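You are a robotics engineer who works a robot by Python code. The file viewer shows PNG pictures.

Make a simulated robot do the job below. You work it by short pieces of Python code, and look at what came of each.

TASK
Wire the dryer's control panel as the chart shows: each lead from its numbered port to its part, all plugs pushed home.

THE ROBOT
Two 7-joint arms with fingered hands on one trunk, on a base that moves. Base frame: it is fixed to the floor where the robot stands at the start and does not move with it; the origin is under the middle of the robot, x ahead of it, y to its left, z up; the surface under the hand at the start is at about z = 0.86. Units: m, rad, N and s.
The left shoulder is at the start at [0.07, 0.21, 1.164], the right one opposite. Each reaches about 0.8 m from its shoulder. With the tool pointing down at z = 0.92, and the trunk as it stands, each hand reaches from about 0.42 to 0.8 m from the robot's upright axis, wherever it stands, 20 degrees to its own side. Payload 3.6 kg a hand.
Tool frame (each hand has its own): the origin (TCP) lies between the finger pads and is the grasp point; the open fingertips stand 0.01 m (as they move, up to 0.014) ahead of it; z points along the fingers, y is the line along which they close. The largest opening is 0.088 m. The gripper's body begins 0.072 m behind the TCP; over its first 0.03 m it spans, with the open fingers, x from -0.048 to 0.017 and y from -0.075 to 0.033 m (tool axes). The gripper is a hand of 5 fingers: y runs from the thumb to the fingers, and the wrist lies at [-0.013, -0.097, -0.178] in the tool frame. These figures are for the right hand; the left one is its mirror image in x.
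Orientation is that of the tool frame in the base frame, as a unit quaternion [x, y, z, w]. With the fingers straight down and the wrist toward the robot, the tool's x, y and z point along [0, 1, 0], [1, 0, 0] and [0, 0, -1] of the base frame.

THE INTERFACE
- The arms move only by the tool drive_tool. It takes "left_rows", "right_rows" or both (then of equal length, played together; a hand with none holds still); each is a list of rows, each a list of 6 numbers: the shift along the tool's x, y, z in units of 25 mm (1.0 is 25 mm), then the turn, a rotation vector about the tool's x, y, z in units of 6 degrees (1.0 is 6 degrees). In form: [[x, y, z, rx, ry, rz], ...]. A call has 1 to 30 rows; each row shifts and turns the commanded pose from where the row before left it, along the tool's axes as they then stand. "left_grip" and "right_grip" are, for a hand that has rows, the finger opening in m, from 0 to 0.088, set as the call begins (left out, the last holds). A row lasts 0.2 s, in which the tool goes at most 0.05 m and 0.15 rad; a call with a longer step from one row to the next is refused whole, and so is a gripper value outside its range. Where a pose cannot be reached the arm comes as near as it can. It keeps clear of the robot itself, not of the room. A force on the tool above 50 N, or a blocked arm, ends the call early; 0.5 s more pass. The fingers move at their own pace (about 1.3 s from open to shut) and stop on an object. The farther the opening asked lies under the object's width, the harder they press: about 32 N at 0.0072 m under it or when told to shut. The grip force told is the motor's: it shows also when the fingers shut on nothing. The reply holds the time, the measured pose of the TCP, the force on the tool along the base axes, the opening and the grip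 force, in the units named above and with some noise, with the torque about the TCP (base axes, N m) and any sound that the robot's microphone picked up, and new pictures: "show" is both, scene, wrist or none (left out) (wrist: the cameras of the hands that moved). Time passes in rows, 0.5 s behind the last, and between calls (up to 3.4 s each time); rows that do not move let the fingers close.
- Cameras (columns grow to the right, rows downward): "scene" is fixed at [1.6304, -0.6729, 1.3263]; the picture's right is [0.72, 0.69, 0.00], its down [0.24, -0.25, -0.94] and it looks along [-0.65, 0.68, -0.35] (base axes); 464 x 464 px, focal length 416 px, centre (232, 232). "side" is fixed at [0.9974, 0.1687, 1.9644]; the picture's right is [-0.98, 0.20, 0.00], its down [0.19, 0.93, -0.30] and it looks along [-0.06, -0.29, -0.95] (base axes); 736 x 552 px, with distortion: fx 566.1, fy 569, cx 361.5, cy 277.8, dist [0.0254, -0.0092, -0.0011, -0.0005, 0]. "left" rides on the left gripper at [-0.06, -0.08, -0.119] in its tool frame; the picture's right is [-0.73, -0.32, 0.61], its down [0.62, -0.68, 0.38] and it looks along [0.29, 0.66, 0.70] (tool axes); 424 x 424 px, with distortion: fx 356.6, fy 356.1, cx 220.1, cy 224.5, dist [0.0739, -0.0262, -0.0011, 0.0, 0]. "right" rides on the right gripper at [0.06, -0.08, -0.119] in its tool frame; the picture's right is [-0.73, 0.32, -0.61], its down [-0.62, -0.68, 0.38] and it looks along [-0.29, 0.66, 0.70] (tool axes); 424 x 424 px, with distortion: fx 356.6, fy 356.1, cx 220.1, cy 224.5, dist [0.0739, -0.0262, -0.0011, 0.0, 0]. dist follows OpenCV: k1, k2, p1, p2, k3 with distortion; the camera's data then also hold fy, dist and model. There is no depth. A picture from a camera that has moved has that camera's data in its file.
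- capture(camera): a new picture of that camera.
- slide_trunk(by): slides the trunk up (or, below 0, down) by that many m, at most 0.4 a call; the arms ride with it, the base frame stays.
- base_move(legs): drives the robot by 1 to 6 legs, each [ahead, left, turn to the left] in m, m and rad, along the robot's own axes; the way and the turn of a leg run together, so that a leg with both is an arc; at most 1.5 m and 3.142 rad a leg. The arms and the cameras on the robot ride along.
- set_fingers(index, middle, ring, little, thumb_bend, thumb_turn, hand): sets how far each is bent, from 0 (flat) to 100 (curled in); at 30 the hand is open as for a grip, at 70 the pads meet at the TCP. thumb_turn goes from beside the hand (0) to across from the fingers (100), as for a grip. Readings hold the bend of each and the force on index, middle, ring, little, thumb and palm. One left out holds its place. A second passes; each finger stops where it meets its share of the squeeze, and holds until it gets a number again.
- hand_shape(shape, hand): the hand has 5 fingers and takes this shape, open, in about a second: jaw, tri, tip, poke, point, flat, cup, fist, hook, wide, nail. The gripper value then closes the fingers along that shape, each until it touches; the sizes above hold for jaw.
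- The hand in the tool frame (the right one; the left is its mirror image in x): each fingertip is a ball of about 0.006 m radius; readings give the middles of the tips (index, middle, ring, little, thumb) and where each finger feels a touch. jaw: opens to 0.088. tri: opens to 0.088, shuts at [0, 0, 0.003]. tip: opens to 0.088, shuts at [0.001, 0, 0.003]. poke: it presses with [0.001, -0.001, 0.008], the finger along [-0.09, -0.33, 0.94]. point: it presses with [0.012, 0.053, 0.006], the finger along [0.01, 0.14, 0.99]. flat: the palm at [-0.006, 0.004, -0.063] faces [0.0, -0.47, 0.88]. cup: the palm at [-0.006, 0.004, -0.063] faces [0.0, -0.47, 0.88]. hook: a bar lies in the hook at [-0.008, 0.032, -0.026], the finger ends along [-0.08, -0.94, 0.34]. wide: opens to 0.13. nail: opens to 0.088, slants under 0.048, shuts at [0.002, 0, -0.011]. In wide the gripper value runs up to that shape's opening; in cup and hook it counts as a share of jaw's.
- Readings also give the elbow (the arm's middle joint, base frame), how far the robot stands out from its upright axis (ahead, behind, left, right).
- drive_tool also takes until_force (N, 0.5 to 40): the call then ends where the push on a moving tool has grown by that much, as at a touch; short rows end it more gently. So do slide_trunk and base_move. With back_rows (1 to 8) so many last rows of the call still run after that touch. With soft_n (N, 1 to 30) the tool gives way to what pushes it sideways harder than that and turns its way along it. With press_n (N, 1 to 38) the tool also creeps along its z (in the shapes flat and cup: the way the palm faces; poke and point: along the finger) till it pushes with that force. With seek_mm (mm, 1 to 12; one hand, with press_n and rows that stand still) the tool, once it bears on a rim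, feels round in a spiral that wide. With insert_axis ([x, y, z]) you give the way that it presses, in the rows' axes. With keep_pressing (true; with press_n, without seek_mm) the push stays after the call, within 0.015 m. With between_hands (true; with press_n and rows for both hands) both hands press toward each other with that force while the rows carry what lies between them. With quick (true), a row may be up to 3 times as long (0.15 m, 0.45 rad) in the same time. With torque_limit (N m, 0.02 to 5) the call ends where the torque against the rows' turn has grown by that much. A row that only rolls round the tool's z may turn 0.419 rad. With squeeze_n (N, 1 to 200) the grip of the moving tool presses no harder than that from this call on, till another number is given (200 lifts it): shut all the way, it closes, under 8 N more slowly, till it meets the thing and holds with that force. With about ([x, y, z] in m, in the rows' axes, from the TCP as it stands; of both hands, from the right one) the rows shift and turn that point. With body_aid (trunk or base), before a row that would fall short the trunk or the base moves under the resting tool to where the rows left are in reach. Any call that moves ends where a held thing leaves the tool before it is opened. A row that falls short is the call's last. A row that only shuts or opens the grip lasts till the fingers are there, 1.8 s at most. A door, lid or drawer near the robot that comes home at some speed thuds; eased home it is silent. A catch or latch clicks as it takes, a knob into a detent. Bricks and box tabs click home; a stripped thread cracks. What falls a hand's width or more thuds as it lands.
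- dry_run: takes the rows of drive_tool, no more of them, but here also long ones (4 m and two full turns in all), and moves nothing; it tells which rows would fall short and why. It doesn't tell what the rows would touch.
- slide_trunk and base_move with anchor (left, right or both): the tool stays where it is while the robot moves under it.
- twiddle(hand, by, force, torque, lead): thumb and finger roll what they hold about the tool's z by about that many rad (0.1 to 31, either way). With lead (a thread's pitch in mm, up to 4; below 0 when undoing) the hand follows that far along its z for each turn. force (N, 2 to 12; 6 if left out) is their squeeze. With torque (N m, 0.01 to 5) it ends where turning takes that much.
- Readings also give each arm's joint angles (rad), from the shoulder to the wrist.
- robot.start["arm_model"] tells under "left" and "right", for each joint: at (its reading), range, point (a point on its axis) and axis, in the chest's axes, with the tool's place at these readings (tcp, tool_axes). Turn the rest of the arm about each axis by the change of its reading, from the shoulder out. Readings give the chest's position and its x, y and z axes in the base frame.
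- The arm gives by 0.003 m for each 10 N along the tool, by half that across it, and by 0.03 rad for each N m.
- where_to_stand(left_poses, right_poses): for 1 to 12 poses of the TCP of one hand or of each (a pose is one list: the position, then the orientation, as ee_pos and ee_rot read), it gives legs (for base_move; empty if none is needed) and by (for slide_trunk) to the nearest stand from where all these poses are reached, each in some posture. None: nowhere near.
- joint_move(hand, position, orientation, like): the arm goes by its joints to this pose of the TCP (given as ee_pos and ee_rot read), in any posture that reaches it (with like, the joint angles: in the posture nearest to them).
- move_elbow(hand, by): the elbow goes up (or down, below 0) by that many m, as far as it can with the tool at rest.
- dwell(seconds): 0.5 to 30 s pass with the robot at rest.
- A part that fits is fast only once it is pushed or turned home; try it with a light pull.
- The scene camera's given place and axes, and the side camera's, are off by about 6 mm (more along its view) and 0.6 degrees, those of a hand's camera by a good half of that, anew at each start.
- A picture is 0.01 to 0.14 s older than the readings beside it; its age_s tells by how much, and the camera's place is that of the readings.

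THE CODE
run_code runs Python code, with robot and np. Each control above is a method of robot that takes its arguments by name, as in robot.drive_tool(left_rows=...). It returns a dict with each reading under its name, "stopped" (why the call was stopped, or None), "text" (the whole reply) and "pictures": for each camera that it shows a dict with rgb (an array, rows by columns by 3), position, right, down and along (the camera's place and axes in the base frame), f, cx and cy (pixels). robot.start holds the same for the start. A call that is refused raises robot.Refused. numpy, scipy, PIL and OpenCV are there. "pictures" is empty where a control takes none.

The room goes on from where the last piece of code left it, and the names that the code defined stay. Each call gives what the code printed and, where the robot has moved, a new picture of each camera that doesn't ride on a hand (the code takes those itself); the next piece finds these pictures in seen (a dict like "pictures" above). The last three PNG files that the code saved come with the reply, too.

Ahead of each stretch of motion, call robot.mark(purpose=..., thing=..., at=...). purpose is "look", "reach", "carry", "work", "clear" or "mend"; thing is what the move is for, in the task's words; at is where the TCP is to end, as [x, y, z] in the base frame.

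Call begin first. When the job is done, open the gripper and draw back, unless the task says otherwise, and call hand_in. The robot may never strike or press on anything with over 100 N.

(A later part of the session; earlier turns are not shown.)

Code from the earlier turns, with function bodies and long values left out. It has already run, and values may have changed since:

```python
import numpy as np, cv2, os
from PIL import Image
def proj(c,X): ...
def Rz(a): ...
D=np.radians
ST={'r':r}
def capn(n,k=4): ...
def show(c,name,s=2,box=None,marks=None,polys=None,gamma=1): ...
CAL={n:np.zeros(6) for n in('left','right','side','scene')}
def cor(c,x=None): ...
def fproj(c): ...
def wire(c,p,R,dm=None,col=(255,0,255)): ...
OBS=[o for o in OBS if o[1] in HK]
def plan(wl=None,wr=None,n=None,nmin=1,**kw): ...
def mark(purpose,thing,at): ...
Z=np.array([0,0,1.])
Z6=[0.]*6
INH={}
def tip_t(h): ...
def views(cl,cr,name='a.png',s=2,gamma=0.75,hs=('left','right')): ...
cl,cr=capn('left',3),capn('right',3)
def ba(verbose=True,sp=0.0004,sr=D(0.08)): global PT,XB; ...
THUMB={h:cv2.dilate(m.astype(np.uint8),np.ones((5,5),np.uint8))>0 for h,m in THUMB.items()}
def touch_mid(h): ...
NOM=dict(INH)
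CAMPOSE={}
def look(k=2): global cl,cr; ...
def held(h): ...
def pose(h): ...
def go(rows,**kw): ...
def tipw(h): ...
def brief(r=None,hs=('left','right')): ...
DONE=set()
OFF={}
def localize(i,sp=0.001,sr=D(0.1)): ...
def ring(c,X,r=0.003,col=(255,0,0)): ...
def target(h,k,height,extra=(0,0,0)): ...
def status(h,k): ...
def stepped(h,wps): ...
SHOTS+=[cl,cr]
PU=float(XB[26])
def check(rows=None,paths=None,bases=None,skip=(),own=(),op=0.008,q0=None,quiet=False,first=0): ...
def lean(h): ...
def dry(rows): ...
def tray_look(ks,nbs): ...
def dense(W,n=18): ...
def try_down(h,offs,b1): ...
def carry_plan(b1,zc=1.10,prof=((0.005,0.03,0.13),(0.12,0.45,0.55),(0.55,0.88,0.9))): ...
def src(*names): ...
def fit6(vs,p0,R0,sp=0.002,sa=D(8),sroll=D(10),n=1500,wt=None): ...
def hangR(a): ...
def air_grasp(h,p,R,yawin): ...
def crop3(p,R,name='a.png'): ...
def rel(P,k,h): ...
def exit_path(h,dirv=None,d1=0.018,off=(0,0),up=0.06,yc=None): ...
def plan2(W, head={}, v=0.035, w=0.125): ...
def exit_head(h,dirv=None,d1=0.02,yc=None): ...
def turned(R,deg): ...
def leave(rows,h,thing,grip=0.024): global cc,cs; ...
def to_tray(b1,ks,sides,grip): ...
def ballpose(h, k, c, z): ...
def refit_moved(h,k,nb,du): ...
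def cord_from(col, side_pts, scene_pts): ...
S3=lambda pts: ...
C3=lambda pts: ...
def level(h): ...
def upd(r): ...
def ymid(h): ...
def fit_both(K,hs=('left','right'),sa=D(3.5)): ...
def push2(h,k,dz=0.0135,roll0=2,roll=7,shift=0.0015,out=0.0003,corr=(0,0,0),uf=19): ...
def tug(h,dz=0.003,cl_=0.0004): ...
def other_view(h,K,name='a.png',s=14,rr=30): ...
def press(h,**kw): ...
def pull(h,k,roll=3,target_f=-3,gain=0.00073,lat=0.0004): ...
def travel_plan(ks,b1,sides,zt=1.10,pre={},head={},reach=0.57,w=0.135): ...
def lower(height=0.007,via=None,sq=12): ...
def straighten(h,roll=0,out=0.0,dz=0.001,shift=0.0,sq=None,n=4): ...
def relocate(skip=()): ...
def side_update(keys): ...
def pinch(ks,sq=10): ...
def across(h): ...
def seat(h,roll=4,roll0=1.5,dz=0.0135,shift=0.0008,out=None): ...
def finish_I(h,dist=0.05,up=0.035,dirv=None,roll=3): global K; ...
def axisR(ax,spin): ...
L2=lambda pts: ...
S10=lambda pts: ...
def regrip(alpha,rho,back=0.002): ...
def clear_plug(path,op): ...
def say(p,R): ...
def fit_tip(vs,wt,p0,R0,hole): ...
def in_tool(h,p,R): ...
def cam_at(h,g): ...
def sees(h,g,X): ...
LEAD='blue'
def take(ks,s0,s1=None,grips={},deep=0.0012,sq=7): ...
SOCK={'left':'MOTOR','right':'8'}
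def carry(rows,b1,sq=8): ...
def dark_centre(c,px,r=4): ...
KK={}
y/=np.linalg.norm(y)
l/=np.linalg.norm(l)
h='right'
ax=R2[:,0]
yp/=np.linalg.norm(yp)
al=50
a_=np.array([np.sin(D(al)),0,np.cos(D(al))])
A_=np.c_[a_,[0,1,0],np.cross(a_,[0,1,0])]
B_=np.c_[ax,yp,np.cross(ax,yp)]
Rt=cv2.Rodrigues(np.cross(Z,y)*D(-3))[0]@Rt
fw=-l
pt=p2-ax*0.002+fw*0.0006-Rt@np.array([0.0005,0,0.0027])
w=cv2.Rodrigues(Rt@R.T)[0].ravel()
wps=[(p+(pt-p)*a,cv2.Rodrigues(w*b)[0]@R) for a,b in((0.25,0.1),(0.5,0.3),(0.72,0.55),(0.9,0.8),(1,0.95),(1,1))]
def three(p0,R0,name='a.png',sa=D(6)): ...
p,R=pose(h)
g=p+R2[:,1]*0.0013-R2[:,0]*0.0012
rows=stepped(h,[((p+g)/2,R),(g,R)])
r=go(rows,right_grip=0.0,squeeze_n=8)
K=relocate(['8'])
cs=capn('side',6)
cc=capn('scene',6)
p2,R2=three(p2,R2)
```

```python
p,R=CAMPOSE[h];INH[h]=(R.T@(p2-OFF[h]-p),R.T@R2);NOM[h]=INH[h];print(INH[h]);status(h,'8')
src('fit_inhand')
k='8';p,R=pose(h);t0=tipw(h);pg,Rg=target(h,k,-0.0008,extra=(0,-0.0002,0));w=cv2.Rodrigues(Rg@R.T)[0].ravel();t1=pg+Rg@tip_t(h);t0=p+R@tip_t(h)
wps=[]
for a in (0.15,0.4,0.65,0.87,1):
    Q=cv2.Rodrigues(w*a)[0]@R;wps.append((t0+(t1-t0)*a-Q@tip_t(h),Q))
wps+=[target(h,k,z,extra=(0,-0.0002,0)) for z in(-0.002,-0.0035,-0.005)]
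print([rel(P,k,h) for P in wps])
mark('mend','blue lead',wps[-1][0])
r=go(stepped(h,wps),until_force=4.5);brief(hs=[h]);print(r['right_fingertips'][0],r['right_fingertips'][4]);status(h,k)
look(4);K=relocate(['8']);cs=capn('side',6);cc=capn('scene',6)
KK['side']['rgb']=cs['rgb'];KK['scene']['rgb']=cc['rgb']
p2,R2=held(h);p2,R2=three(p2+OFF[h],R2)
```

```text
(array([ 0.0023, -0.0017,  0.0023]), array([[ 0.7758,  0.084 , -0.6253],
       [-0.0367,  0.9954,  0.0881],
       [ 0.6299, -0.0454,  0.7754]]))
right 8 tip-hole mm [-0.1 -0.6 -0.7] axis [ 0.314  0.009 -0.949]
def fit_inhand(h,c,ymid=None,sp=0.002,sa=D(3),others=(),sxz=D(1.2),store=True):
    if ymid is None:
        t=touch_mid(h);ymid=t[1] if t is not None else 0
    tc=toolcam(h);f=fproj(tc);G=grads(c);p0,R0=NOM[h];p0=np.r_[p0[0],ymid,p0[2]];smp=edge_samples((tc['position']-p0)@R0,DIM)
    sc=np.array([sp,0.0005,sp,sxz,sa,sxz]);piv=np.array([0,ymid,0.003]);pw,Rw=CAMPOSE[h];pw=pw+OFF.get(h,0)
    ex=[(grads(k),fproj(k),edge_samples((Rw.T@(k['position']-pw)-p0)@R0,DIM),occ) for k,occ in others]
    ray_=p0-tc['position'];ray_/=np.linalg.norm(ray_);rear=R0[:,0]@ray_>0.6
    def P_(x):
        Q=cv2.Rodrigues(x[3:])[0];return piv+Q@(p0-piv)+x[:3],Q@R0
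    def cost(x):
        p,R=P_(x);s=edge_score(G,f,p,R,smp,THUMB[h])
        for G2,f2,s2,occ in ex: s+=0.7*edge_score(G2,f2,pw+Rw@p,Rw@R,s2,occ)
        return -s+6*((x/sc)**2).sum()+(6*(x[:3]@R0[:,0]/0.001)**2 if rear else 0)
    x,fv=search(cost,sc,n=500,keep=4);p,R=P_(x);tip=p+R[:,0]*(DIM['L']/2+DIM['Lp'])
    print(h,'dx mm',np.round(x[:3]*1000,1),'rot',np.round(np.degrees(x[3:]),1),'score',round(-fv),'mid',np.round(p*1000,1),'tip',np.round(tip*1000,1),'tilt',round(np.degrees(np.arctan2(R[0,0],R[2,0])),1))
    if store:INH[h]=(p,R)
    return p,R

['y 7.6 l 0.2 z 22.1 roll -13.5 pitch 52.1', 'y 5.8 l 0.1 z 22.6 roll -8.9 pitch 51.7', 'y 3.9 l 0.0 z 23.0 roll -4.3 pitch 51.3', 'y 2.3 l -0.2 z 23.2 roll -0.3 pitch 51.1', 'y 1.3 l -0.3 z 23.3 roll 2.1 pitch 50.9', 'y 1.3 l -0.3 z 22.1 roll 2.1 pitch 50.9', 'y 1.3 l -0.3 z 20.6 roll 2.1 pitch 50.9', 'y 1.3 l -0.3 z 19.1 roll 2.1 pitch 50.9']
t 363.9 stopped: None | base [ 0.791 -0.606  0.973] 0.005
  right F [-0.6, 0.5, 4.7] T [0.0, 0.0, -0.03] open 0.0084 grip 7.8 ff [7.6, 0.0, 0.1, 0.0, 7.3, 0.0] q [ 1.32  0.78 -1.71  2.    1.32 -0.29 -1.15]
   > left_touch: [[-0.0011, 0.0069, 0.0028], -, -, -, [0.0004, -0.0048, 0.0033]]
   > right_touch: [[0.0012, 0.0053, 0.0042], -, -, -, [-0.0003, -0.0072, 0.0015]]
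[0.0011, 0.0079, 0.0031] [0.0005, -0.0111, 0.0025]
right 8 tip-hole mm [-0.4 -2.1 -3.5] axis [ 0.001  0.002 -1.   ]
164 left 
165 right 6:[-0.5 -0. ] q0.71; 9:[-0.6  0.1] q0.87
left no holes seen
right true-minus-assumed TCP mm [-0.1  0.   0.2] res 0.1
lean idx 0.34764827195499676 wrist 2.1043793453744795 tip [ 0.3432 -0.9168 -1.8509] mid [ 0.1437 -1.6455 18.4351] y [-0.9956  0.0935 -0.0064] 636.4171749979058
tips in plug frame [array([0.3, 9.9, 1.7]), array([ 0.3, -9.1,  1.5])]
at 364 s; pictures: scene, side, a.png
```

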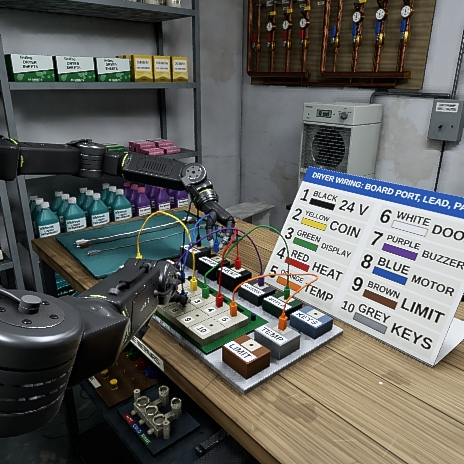

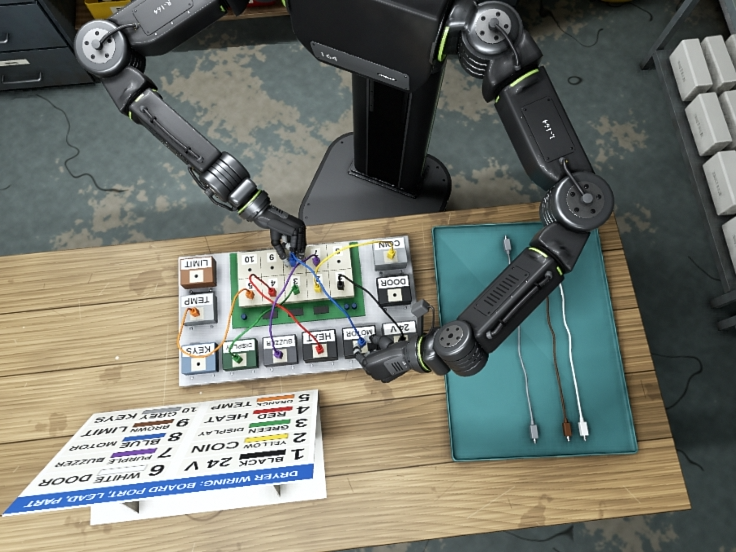

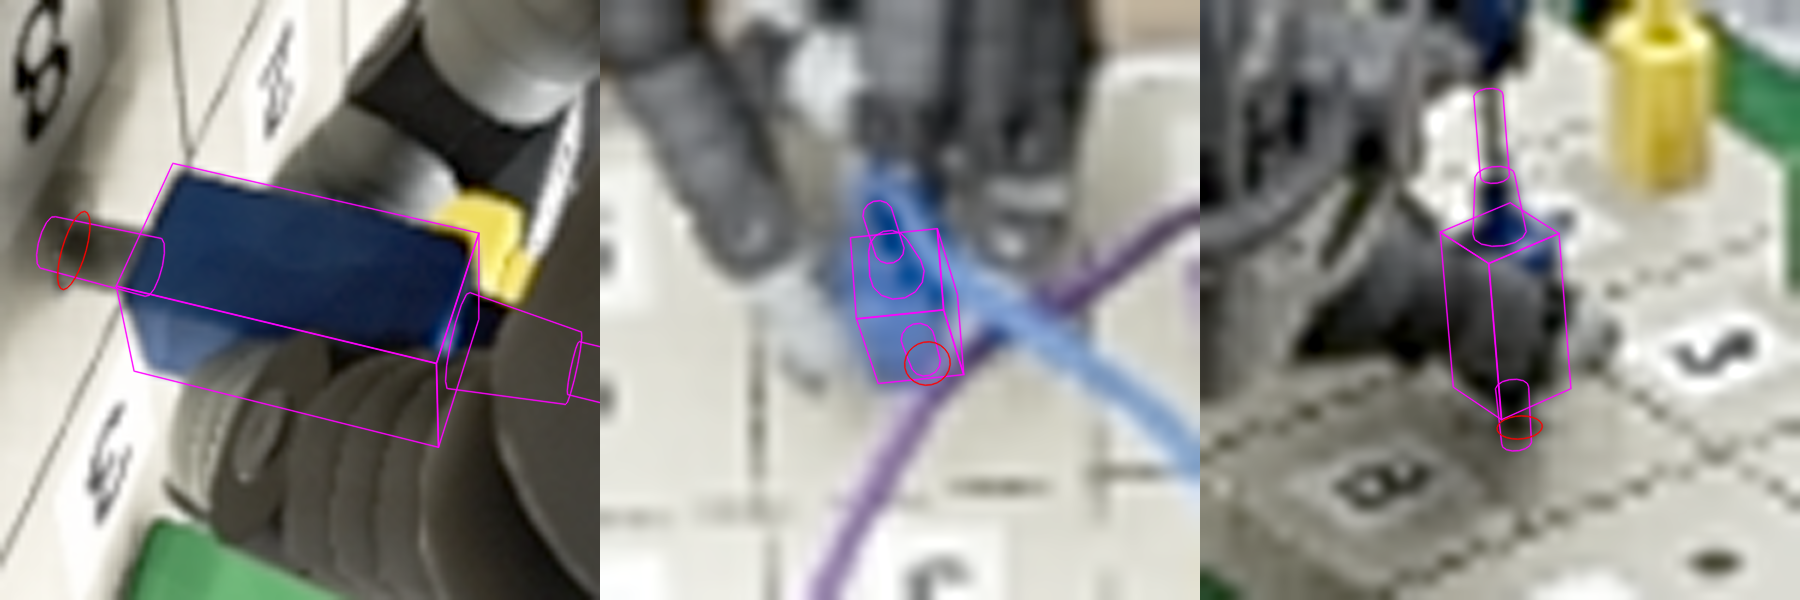

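```python
k_=K['right'];u,v=np.round(proj(k_,PT['8'])).astype(int);rr=22
a=np.hstack([show(k_,None,14,(u-rr,v-rr,u+rr,v+rr),gamma=0.8),show(k_,None,14,(u-rr,v-rr,u+rr,v+rr),gamma=0.8,polys=[ring(k_,PT['8'])]+wire(k_,p2,R2))])
k_=KK['scene'];u,v=np.round(proj(k_,PT['8'])).astype(int);rr=11
Image.fromarray(np.hstack([a,show(k_,None,28,(u-rr,v-rr,u+rr,v+rr),gamma=0.7,polys=[ring(k_,PT['8'])])])).save('b.png')
print(rel(pose(h),'8',h),pose(h)[0]-PT['8'])
```

```text
y 1.6 l 1.7 z 20.6 roll 2.1 pitch 51.0 [-0.0018 -0.0015  0.0206]
at 364 s; pictures: b.png
```

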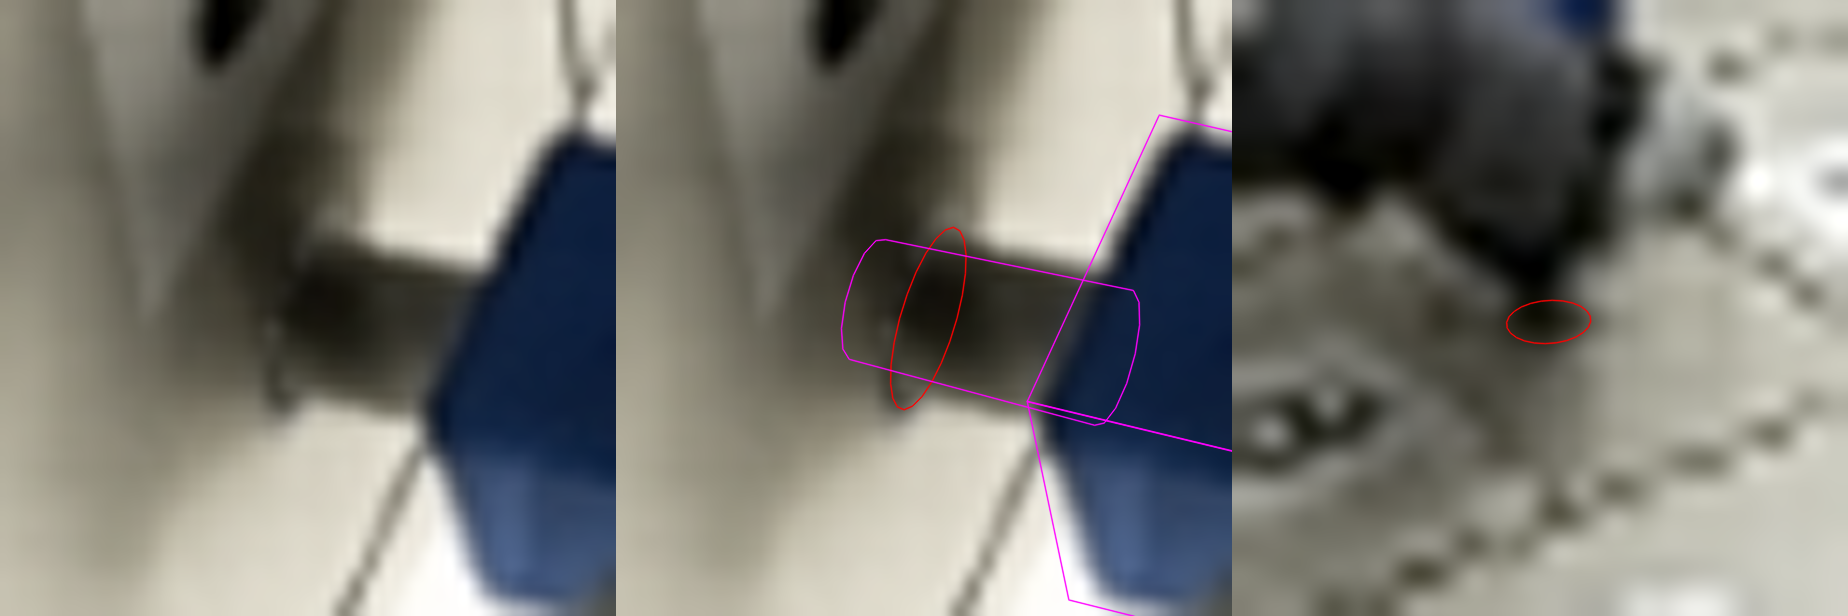

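```python
p,R=CAMPOSE[h];INH[h]=(R.T@(p2-OFF[h]-p),R.T@R2);NOM[h]=INH[h]
mark('work','blue lead',target(h,'8',-0.009)[0])
SQ=20
s=press(h,dz=0.0135,roll0=1.5,roll=4.0,shift=0.0008,corr=(0,-0.0011,0),out=-0.0013)
```

```text
t 367.0 stopped: None | base [ 0.789 -0.606  0.973] 0.005
  right F [-2.7, -0.6, 9.7] T [-0.01, 0.01, 0.01] open 0.0062 grip 19.6 ff [20.8, 0.0, 0.1, 0.1, 18.7, 0.0] q [ 1.25  0.79 -1.7   1.94  1.7  -0.21 -1.53]
   > left_touch: [[-0.001, 0.0067, 0.0025], -, -, -, [0.0005, -0.0049, 0.0029]]
   > right_touch: [[-0.0004, 0.006, 0.003], -, -, -, [-0.0031, -0.0047, 0.0007]]
   > heard: snap
tips [0.001, 0.0095, 0.0037] [-0.0035, -0.009, 0.0006] y -0.4 l -0.6 z 8.4 roll 7.6 pitch 51.3
166 left 
167 right 
left no holes seen
right no holes seen
lean to index -1.9 deg, toward wrist -5.3 deg, depth 8.2 mm, spin 3, score 218
snap True
at 367 s; pictures: scene, side, a.png
```

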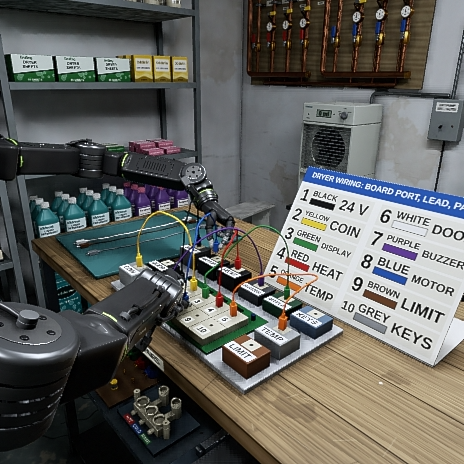

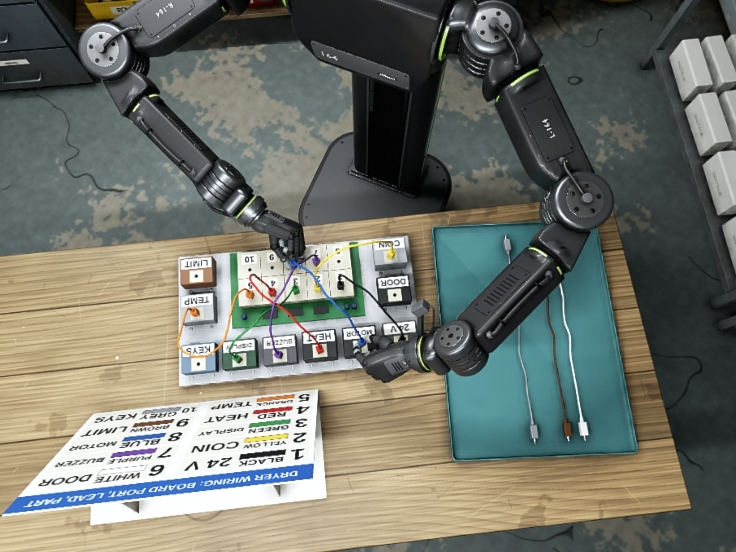

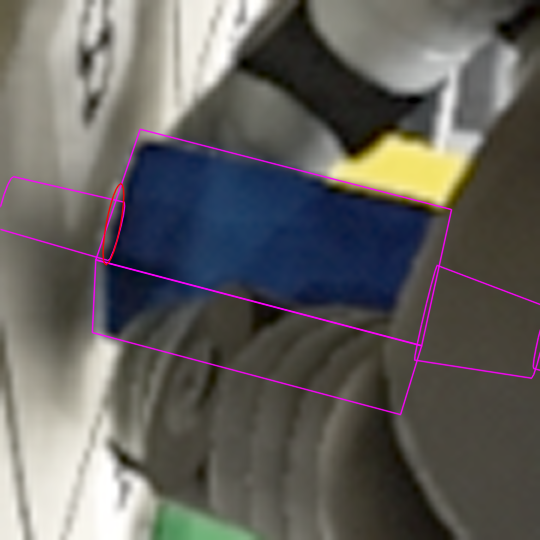

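```python
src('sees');print(PT['MOTOR'],PT['8'],PU)
p,R=pose('right');l=lean('right');Rn=cv2.Rodrigues(-np.cross(y,Z)*D(3))[0]@R
for dist,up,side in[(0.045,0.05,0),(0.03,0.05,0),(0.05,0.035,0),(0.045,0.07,0),(0.045,0.05,0.02),(0.045,0.05,-0.02),(0.06,0.06,0)]:
    g=(p+l*dist+Z*up+y*side,Rn);print(dist,up,side,sees('right',g,PT['MOTOR']+Z*0.005))
```

```text
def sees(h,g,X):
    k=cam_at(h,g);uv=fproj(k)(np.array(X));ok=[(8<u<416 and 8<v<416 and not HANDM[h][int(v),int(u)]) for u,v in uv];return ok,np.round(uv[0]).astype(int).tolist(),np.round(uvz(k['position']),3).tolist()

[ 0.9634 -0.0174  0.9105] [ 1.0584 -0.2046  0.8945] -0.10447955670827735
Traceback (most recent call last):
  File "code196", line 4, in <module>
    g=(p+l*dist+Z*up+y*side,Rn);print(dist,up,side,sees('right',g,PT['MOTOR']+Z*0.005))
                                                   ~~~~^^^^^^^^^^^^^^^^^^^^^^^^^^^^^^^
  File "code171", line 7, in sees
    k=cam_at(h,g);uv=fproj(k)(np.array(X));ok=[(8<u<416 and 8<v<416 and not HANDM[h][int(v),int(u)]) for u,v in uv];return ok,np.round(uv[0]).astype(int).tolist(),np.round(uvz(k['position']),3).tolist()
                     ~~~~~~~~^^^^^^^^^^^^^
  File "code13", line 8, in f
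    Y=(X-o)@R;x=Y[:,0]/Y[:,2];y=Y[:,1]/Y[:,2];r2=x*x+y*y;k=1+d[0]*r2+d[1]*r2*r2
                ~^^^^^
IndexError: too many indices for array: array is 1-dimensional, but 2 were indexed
at 367 s; pictures: none, as the robot has not moved
```

```python
X=[PT['MOTOR'],PT['MOTOR']+Z*0.012,PT['MOTOR']+Z*0.03]
for dist,up,side in[(0.045,0.05,0),(0.03,0.05,0),(0.05,0.035,0),(0.045,0.07,0),(0.045,0.05,0.02),(0.045,0.05,-0.02),(0.06,0.06,0),(0.06,0.06,-0.03),(0.06,0.06,0.03)]:
  for yw in(0,10,20):
    g=(p+l*dist+Z*up+y*side,Rz(D(-yw))@Rn);print(dist,up,side,yw,sees('right',g,X))
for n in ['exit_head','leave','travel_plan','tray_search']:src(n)
```

```text
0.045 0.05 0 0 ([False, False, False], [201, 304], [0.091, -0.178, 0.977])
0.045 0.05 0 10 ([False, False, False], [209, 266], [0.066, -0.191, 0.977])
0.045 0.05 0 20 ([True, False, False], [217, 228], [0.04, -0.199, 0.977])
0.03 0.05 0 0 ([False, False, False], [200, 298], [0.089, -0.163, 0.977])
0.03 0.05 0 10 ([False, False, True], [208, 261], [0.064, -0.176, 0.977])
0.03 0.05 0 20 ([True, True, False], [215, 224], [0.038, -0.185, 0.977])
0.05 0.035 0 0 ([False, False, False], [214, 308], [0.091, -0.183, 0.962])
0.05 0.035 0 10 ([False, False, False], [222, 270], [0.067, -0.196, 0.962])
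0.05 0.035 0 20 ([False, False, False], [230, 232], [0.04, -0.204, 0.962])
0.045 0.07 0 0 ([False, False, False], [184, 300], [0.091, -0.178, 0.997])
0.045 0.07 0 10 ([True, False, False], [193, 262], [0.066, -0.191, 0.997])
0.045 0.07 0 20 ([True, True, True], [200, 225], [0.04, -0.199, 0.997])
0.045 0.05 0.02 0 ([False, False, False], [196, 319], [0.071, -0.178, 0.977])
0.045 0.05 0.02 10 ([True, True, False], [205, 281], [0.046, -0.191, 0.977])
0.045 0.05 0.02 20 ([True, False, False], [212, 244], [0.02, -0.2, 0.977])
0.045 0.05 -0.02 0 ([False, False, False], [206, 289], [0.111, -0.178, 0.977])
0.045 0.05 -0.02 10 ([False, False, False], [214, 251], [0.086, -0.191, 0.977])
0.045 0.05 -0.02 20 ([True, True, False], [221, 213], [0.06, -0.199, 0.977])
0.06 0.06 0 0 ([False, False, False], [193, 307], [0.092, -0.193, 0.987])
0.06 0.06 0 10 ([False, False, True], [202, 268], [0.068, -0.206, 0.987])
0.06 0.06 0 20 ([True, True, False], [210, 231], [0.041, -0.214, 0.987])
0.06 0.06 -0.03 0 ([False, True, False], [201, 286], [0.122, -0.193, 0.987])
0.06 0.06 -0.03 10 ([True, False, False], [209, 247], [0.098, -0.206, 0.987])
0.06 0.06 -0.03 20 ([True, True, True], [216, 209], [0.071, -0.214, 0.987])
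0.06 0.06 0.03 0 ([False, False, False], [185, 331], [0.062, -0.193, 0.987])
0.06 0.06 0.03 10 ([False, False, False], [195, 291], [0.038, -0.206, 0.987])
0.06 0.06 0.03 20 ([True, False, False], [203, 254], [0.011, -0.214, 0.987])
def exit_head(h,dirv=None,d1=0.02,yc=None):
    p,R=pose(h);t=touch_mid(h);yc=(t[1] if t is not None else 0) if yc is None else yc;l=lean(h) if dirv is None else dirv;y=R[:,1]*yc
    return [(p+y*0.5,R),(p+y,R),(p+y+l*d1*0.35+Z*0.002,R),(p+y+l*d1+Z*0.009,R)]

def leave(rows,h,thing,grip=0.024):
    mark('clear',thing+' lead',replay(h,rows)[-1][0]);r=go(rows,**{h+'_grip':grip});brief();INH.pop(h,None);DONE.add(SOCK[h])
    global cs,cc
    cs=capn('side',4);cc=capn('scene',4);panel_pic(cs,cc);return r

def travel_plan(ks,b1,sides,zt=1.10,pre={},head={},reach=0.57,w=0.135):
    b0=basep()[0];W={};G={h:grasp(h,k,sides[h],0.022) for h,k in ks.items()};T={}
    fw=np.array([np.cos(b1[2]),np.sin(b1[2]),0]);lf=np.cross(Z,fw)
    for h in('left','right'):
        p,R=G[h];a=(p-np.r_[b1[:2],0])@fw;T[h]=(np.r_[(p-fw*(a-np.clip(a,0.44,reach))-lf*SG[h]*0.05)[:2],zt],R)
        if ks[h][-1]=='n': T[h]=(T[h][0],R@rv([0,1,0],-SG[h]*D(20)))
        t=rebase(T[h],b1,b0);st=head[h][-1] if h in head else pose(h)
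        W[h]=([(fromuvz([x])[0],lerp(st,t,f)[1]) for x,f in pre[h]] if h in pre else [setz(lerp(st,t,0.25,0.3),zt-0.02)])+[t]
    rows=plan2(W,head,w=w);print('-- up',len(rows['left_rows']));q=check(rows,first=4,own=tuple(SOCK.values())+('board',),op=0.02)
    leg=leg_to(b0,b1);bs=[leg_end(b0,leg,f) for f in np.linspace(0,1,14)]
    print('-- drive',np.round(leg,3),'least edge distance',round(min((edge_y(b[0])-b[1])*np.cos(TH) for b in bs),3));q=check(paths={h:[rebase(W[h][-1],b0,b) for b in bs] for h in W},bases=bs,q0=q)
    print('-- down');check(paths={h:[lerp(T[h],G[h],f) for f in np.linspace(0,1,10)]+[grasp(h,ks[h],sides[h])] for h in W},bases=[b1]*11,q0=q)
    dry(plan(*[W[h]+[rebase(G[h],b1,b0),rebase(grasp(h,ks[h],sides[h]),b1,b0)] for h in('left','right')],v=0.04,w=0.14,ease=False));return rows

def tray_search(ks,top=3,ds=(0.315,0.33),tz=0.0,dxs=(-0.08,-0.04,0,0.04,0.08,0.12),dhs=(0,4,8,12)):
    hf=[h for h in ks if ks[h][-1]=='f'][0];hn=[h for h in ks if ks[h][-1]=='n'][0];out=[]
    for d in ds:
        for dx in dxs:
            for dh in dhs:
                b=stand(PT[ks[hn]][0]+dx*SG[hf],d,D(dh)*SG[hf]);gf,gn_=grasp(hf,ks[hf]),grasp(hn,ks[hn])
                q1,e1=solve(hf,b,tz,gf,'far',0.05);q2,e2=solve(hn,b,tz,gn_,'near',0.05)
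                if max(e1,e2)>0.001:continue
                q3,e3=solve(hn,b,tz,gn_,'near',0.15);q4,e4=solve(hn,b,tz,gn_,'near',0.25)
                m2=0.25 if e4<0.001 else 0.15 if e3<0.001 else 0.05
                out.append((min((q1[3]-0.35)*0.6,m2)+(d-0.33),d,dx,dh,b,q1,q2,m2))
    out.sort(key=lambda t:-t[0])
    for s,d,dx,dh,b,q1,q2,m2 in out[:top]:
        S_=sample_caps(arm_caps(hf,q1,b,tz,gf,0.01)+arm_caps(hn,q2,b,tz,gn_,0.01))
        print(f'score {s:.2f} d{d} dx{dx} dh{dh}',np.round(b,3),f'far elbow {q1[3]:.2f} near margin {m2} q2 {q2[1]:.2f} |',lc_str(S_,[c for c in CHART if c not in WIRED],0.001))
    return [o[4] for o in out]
at 367 s; pictures: none, as the robot has not moved
```

```python
def let_go(h,dist=0.06,up=0.04,grip=0.024,dirv=None,yaw=0):
    p,R=pose(h);t=touch_mid(h);yc=t[1] if t is not None else 0
    l=lean(h) if dirv is None else dirv;y=R[:,1]*yc*0.7
    g=(p+y+l*dist+Z*up,Rz(D(yaw))@R);mark('clear',LEAD+' lead',g[0])
    rows=plan(**{'wl' if h=='left' else 'wr':[(p+y+l*0.015+Z*0.006,R),g]},v=0.02)
    rows={h+'_rows':[Z6]*2+rows[h+'_rows']};r=go(rows,**{h+'_grip':grip});brief(hs=[h]);INH.pop(h);DONE.add(SOCK[h]);return r
g=(p+l*0.04+Z*0.065,Rz(D(-20))@Rn);print(sees('right',g,X))
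rows=plan(wr=[(p+l*0.015+Z*0.006,Rn),g],v=0.02);dry(rows);check(rows,first=3,own=('8','board'),op=0.024)
fz=pull('right','8',roll=3,gain=0.00058);print(fz)
```

```text
([True, True, False], [203, 225], [0.039, -0.195, 0.992])
dry 5 rows: every row is in reach
right: ik 0 static 79 plate/thumb@3 
hands 193@0
t 368.3 stopped: None | base [ 0.789 -0.605  0.973] 0.004
  right F [-1.9, -0.2, 0.1] T [0.02, -0.03, -0.01] open 0.0061 grip 19.6 ff [19.0, 0.0, 0.0, 0.1, 17.2, 0.1] q [ 1.37  0.77 -1.81  1.96  1.51 -0.18 -1.3 ]
   > left_touch: [[-0.0004, 0.007, 0.0031], -, -, -, [-0.0001, -0.0056, 0.0036]]
   > right_touch: [[0.0012, 0.006, 0.0029], -, -, -, [0.0002, -0.0056, 0.0022]]
tips [0.0012, 0.0076, 0.0046] [0.0002, -0.0096, 0.0017] y -0.4 l -1.4 z 10.7 roll 4.7 pitch 50.9
168 left 
169 right 9:[-1.9  1.5] q0.83
left no holes seen
right true-minus-assumed TCP mm [-0.6 -0.   0.5] res 0.0
lean to index -2.0 deg, toward wrist -4.8 deg, depth 11.4 mm, spin 6, score 226
0.1
at 368 s; pictures: scene, side, a.png
```

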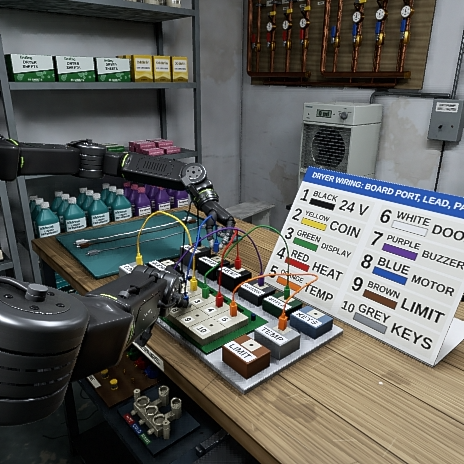

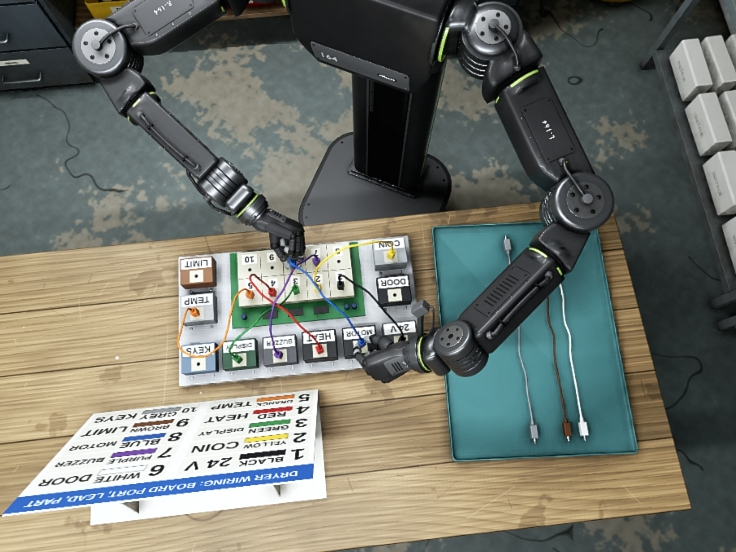

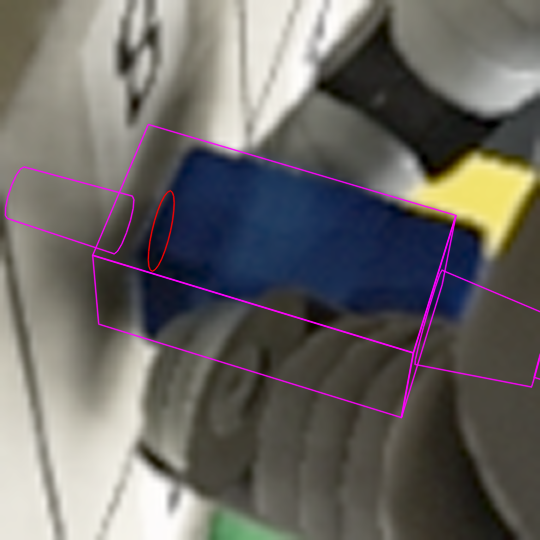

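```python
r=tug('right',dz=0.0035);fz=r['right_wrist_force'][2];print(fz)
if -12<fz<-1.2:
    let_go('right',dist=0.04,up=0.062,yaw=-20);look(6)
    K=relocate(['MOTOR']);other_view('left',K,name='a.png',s=16,rr=26)
    views(cl,cr,'c.png')
```

```text
t 369.2 stopped: None | base [ 0.791 -0.604  0.973] 0.003
  right F [-0.3, 1.4, -4.4] T [-0.02, -0.04, 0.03] open 0.006 grip 19.7 ff [17.5, 0.0, 0.0, 0.0, 17.9, 0.0] q [ 1.37  0.77 -1.81  1.97  1.48 -0.19 -1.27]
   > left_touch: [[-0.0017, 0.0069, 0.003], -, -, -, [-0.0002, -0.0048, 0.0029]]
   > right_touch: [[0.0008, 0.0046, 0.0038], -, -, -, [0.003, -0.0066, 0.0013]]
-4.4
t 372.3 stopped: None | base [ 0.79  -0.605  0.973] 0.004
  right F [0.1, -0.3, 0.1] T [0.0, -0.03, 0.01] open 0.0261 grip 0.1 ff [0.0, 0.0, 0.0, 0.0, 0.0, 0.1] q [ 1.03  0.85 -1.31  2.36  0.56 -0.76 -0.31]
   > left_touch: [[-0.0017, 0.0066, 0.0034], -, -, -, [0.0, -0.0051, 0.0025]]
170 left 
171 right 6:[-0.2 -0.1] q0.87; 9:[-0.6  1.2] q0.91; DOOR:[-0.1  0. ] q0.72
left no holes seen
right true-minus-assumed TCP mm [-0.4  0.6 -0.2] res 0.2
at 372 s; pictures: scene, side, a.png, c.png
```

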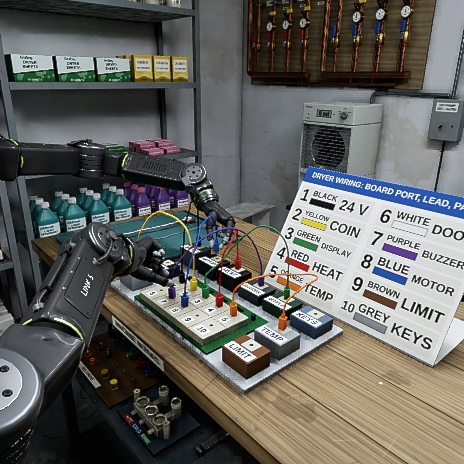

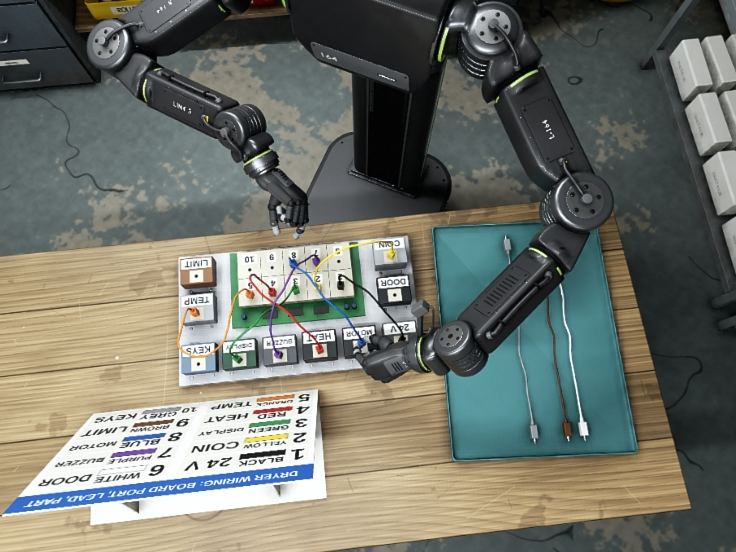

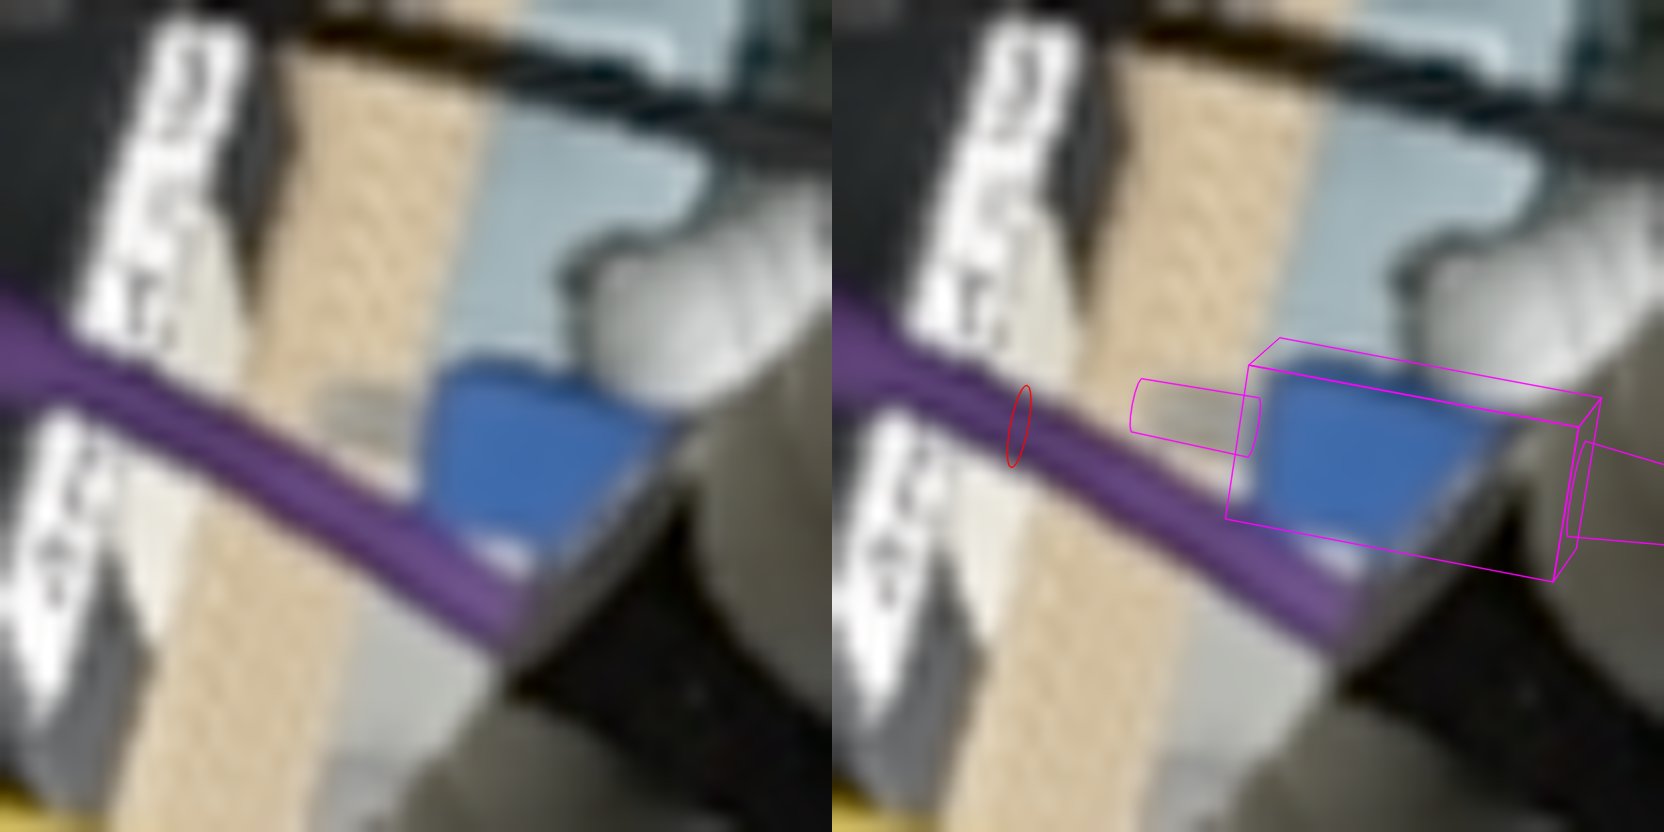

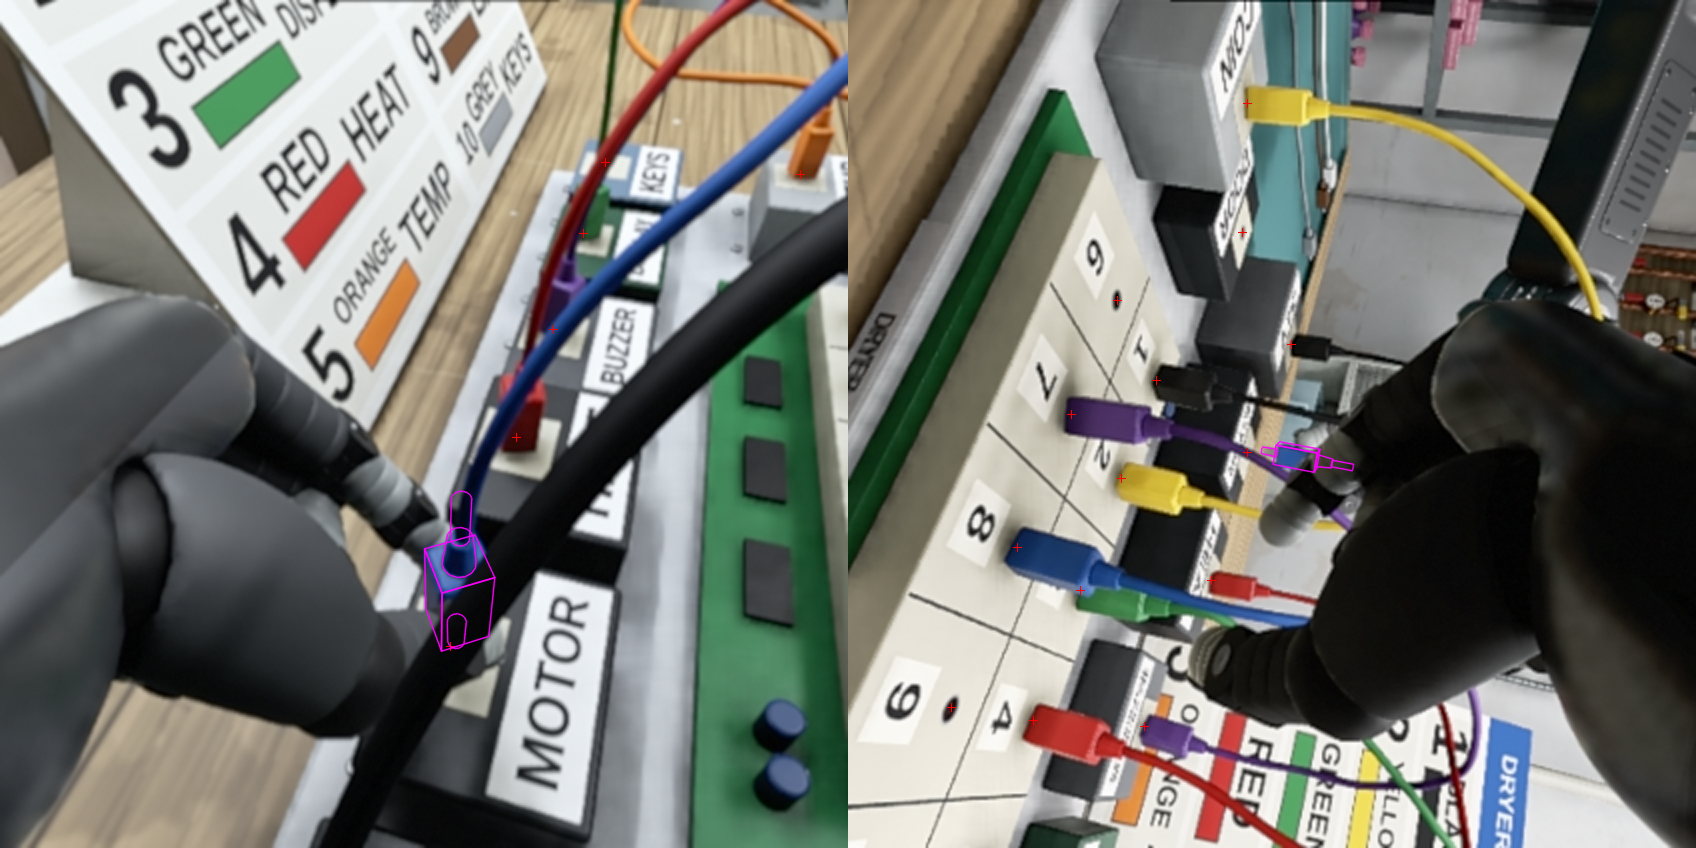

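```python
def rectify(k,c,z,half=0.045,res=0.00015):
    n=int(2*half/res);gu,gv=np.meshgrid(np.linspace(-half,half,n),np.linspace(half,-half,n))
    eu=np.array([np.cos(PU),np.sin(PU),0]);ev=np.cross(Z,eu)
    X=np.r_[c[:2],z]+gu.reshape(-1,1)*eu+gv.reshape(-1,1)*ev;uv=fproj(k)(X).astype(np.float32)
    im=cv2.remap(np.clip(k['rgb'],0,255).astype(np.uint8),uv[:,0].reshape(n,n),uv[:,1].reshape(n,n),cv2.INTER_CUBIC)
    im=(255*(im/255.)**0.7).astype(np.uint8).copy();cv2.drawMarker(im,(n//2,n//2),(255,0,0),cv2.MARKER_CROSS,20,1)
    for t in np.arange(-0.04,0.041,0.01):
        a=int(n/2+t/res);im[a,::6]=(0,255,0);im[::6,a]=(0,255,0)
    return im
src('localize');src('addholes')
print(len(SHOTS))
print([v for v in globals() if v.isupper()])
```

```text
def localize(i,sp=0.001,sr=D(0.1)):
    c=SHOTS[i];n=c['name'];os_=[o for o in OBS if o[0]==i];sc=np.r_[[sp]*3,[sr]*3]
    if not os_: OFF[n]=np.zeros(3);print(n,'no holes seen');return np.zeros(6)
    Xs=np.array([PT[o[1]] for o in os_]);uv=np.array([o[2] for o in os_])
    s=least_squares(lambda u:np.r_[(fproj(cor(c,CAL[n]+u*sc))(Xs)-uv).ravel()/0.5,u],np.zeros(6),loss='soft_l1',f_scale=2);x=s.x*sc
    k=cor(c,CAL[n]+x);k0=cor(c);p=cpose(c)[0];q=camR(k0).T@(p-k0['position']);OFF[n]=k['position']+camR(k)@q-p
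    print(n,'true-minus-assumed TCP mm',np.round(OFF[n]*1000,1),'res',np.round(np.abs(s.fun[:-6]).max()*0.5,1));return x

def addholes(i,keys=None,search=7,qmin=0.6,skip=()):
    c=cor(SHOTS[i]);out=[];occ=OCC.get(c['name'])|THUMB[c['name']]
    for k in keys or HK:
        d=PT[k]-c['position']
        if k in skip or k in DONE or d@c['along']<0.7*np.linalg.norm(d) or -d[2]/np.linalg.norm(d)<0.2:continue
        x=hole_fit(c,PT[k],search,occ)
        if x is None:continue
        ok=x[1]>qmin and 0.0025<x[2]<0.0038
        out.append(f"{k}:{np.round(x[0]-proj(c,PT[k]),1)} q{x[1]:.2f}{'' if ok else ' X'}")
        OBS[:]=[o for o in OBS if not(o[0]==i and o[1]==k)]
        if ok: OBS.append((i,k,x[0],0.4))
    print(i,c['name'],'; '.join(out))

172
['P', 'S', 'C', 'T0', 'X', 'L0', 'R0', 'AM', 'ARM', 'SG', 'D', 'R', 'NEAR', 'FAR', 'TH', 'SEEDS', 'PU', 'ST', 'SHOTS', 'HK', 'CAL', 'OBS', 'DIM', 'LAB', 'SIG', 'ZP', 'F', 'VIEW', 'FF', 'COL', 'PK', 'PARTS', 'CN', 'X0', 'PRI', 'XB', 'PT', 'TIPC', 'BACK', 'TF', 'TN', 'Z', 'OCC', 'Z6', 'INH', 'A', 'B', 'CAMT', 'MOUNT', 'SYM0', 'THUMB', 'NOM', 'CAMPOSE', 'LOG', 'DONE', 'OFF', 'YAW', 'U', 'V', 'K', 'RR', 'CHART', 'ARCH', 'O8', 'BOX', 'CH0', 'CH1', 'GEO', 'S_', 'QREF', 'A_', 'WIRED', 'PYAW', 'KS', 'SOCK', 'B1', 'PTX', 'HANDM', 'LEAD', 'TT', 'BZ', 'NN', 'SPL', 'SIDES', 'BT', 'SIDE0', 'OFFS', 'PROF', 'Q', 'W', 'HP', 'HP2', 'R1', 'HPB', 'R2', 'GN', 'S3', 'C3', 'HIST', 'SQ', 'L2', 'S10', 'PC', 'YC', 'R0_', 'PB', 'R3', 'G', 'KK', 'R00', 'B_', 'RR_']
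at 372 s; pictures: none, as the robot has not moved
```

```python
cand=[(i,SHOTS[i]['name'],round(float(np.linalg.norm(SHOTS[i]['position']-PT['MOTOR'])),3),round(float((SHOTS[i]['position']-PT['MOTOR'])[2]),3)) for i,k,_,_ in OBS if k=='MOTOR'];print(cand)
best=sorted(cand,key=lambda t:t[2]**2/t[3])[:2];keep=dict(OFF);ims=[]
for i,nm,_,_ in best:
    k_=cor(SHOTS[i],CAL[nm]+localize(i));ims.append(rectify(k_,PT['MOTOR'],PT['MOTOR'][2]))
OFF.update(keep)
ims.append(rectify(K['left'],PT['MOTOR'],PT['MOTOR'][2]));Image.fromarray(np.hstack(ims)).save('a.png')
status('left','MOTOR');print(K['left']['position']-PT['MOTOR'])
```

```text
[(3, 'side', 1.071, 1.054), (0, 'scene', 1.023, 0.416), (5, 'right', 0.364, 0.312), (1, 'right', 0.594, 0.311), (8, 'left', 0.291, 0.252), (9, 'right', 0.313, 0.143), (14, 'left', 0.217, 0.158), (16, 'left', 0.215, 0.141), (18, 'left', 0.216, 0.129), (20, 'left', 0.218, 0.145), (23, 'right', 0.518, 0.208), (41, 'right', 0.357, 0.31), (43, 'right', 0.357, 0.31), (47, 'right', 0.442, 0.32), (49, 'right', 0.338, 0.149), (51, 'right', 0.338, 0.149), (53, 'right', 0.34, 0.15), (55, 'right', 0.34, 0.15), (57, 'right', 0.34, 0.15), (59, 'right', 0.34, 0.15), (61, 'right', 0.332, 0.142), (63, 'right', 0.343, 0.119), (65, 'right', 0.354, 0.093), (67, 'right', 0.353, 0.091), (69, 'right', 0.343, 0.121), (71, 'right', 0.412, 0.219), (95, 'right', 0.367, 0.218), (96, 'left', 0.314, 0.165), (98, 'left', 0.314, 0.164), (100, 'left', 0.314, 0.163), (102, 'left', 0.315, 0.165), (104, 'left', 0.314, 0.165), (106, 'left', 0.314, 0.165), (108, 'left', 0.311, 0.151), (110, 'left', 0.316, 0.131), (112, 'left', 0.313, 0.144), (126, 'left', 0.315, 0.102), (128, 'left', 0.315, 0.102), (139, 'right', 0.281, 0.151), (147, 'right', 0.424, 0.218)]
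left true-minus-assumed TCP mm [-1.4  0.3 -1.2] res 0.2
left true-minus-assumed TCP mm [ 0.9 -0.3  0.5] res 0.2
left MOTOR tip-hole mm [-2.7 -1.5  8.3] axis [ 0.002 -0.009 -1.   ]
[-0.0861 -0.0111  0.1623]
at 372 s; pictures: a.png
```

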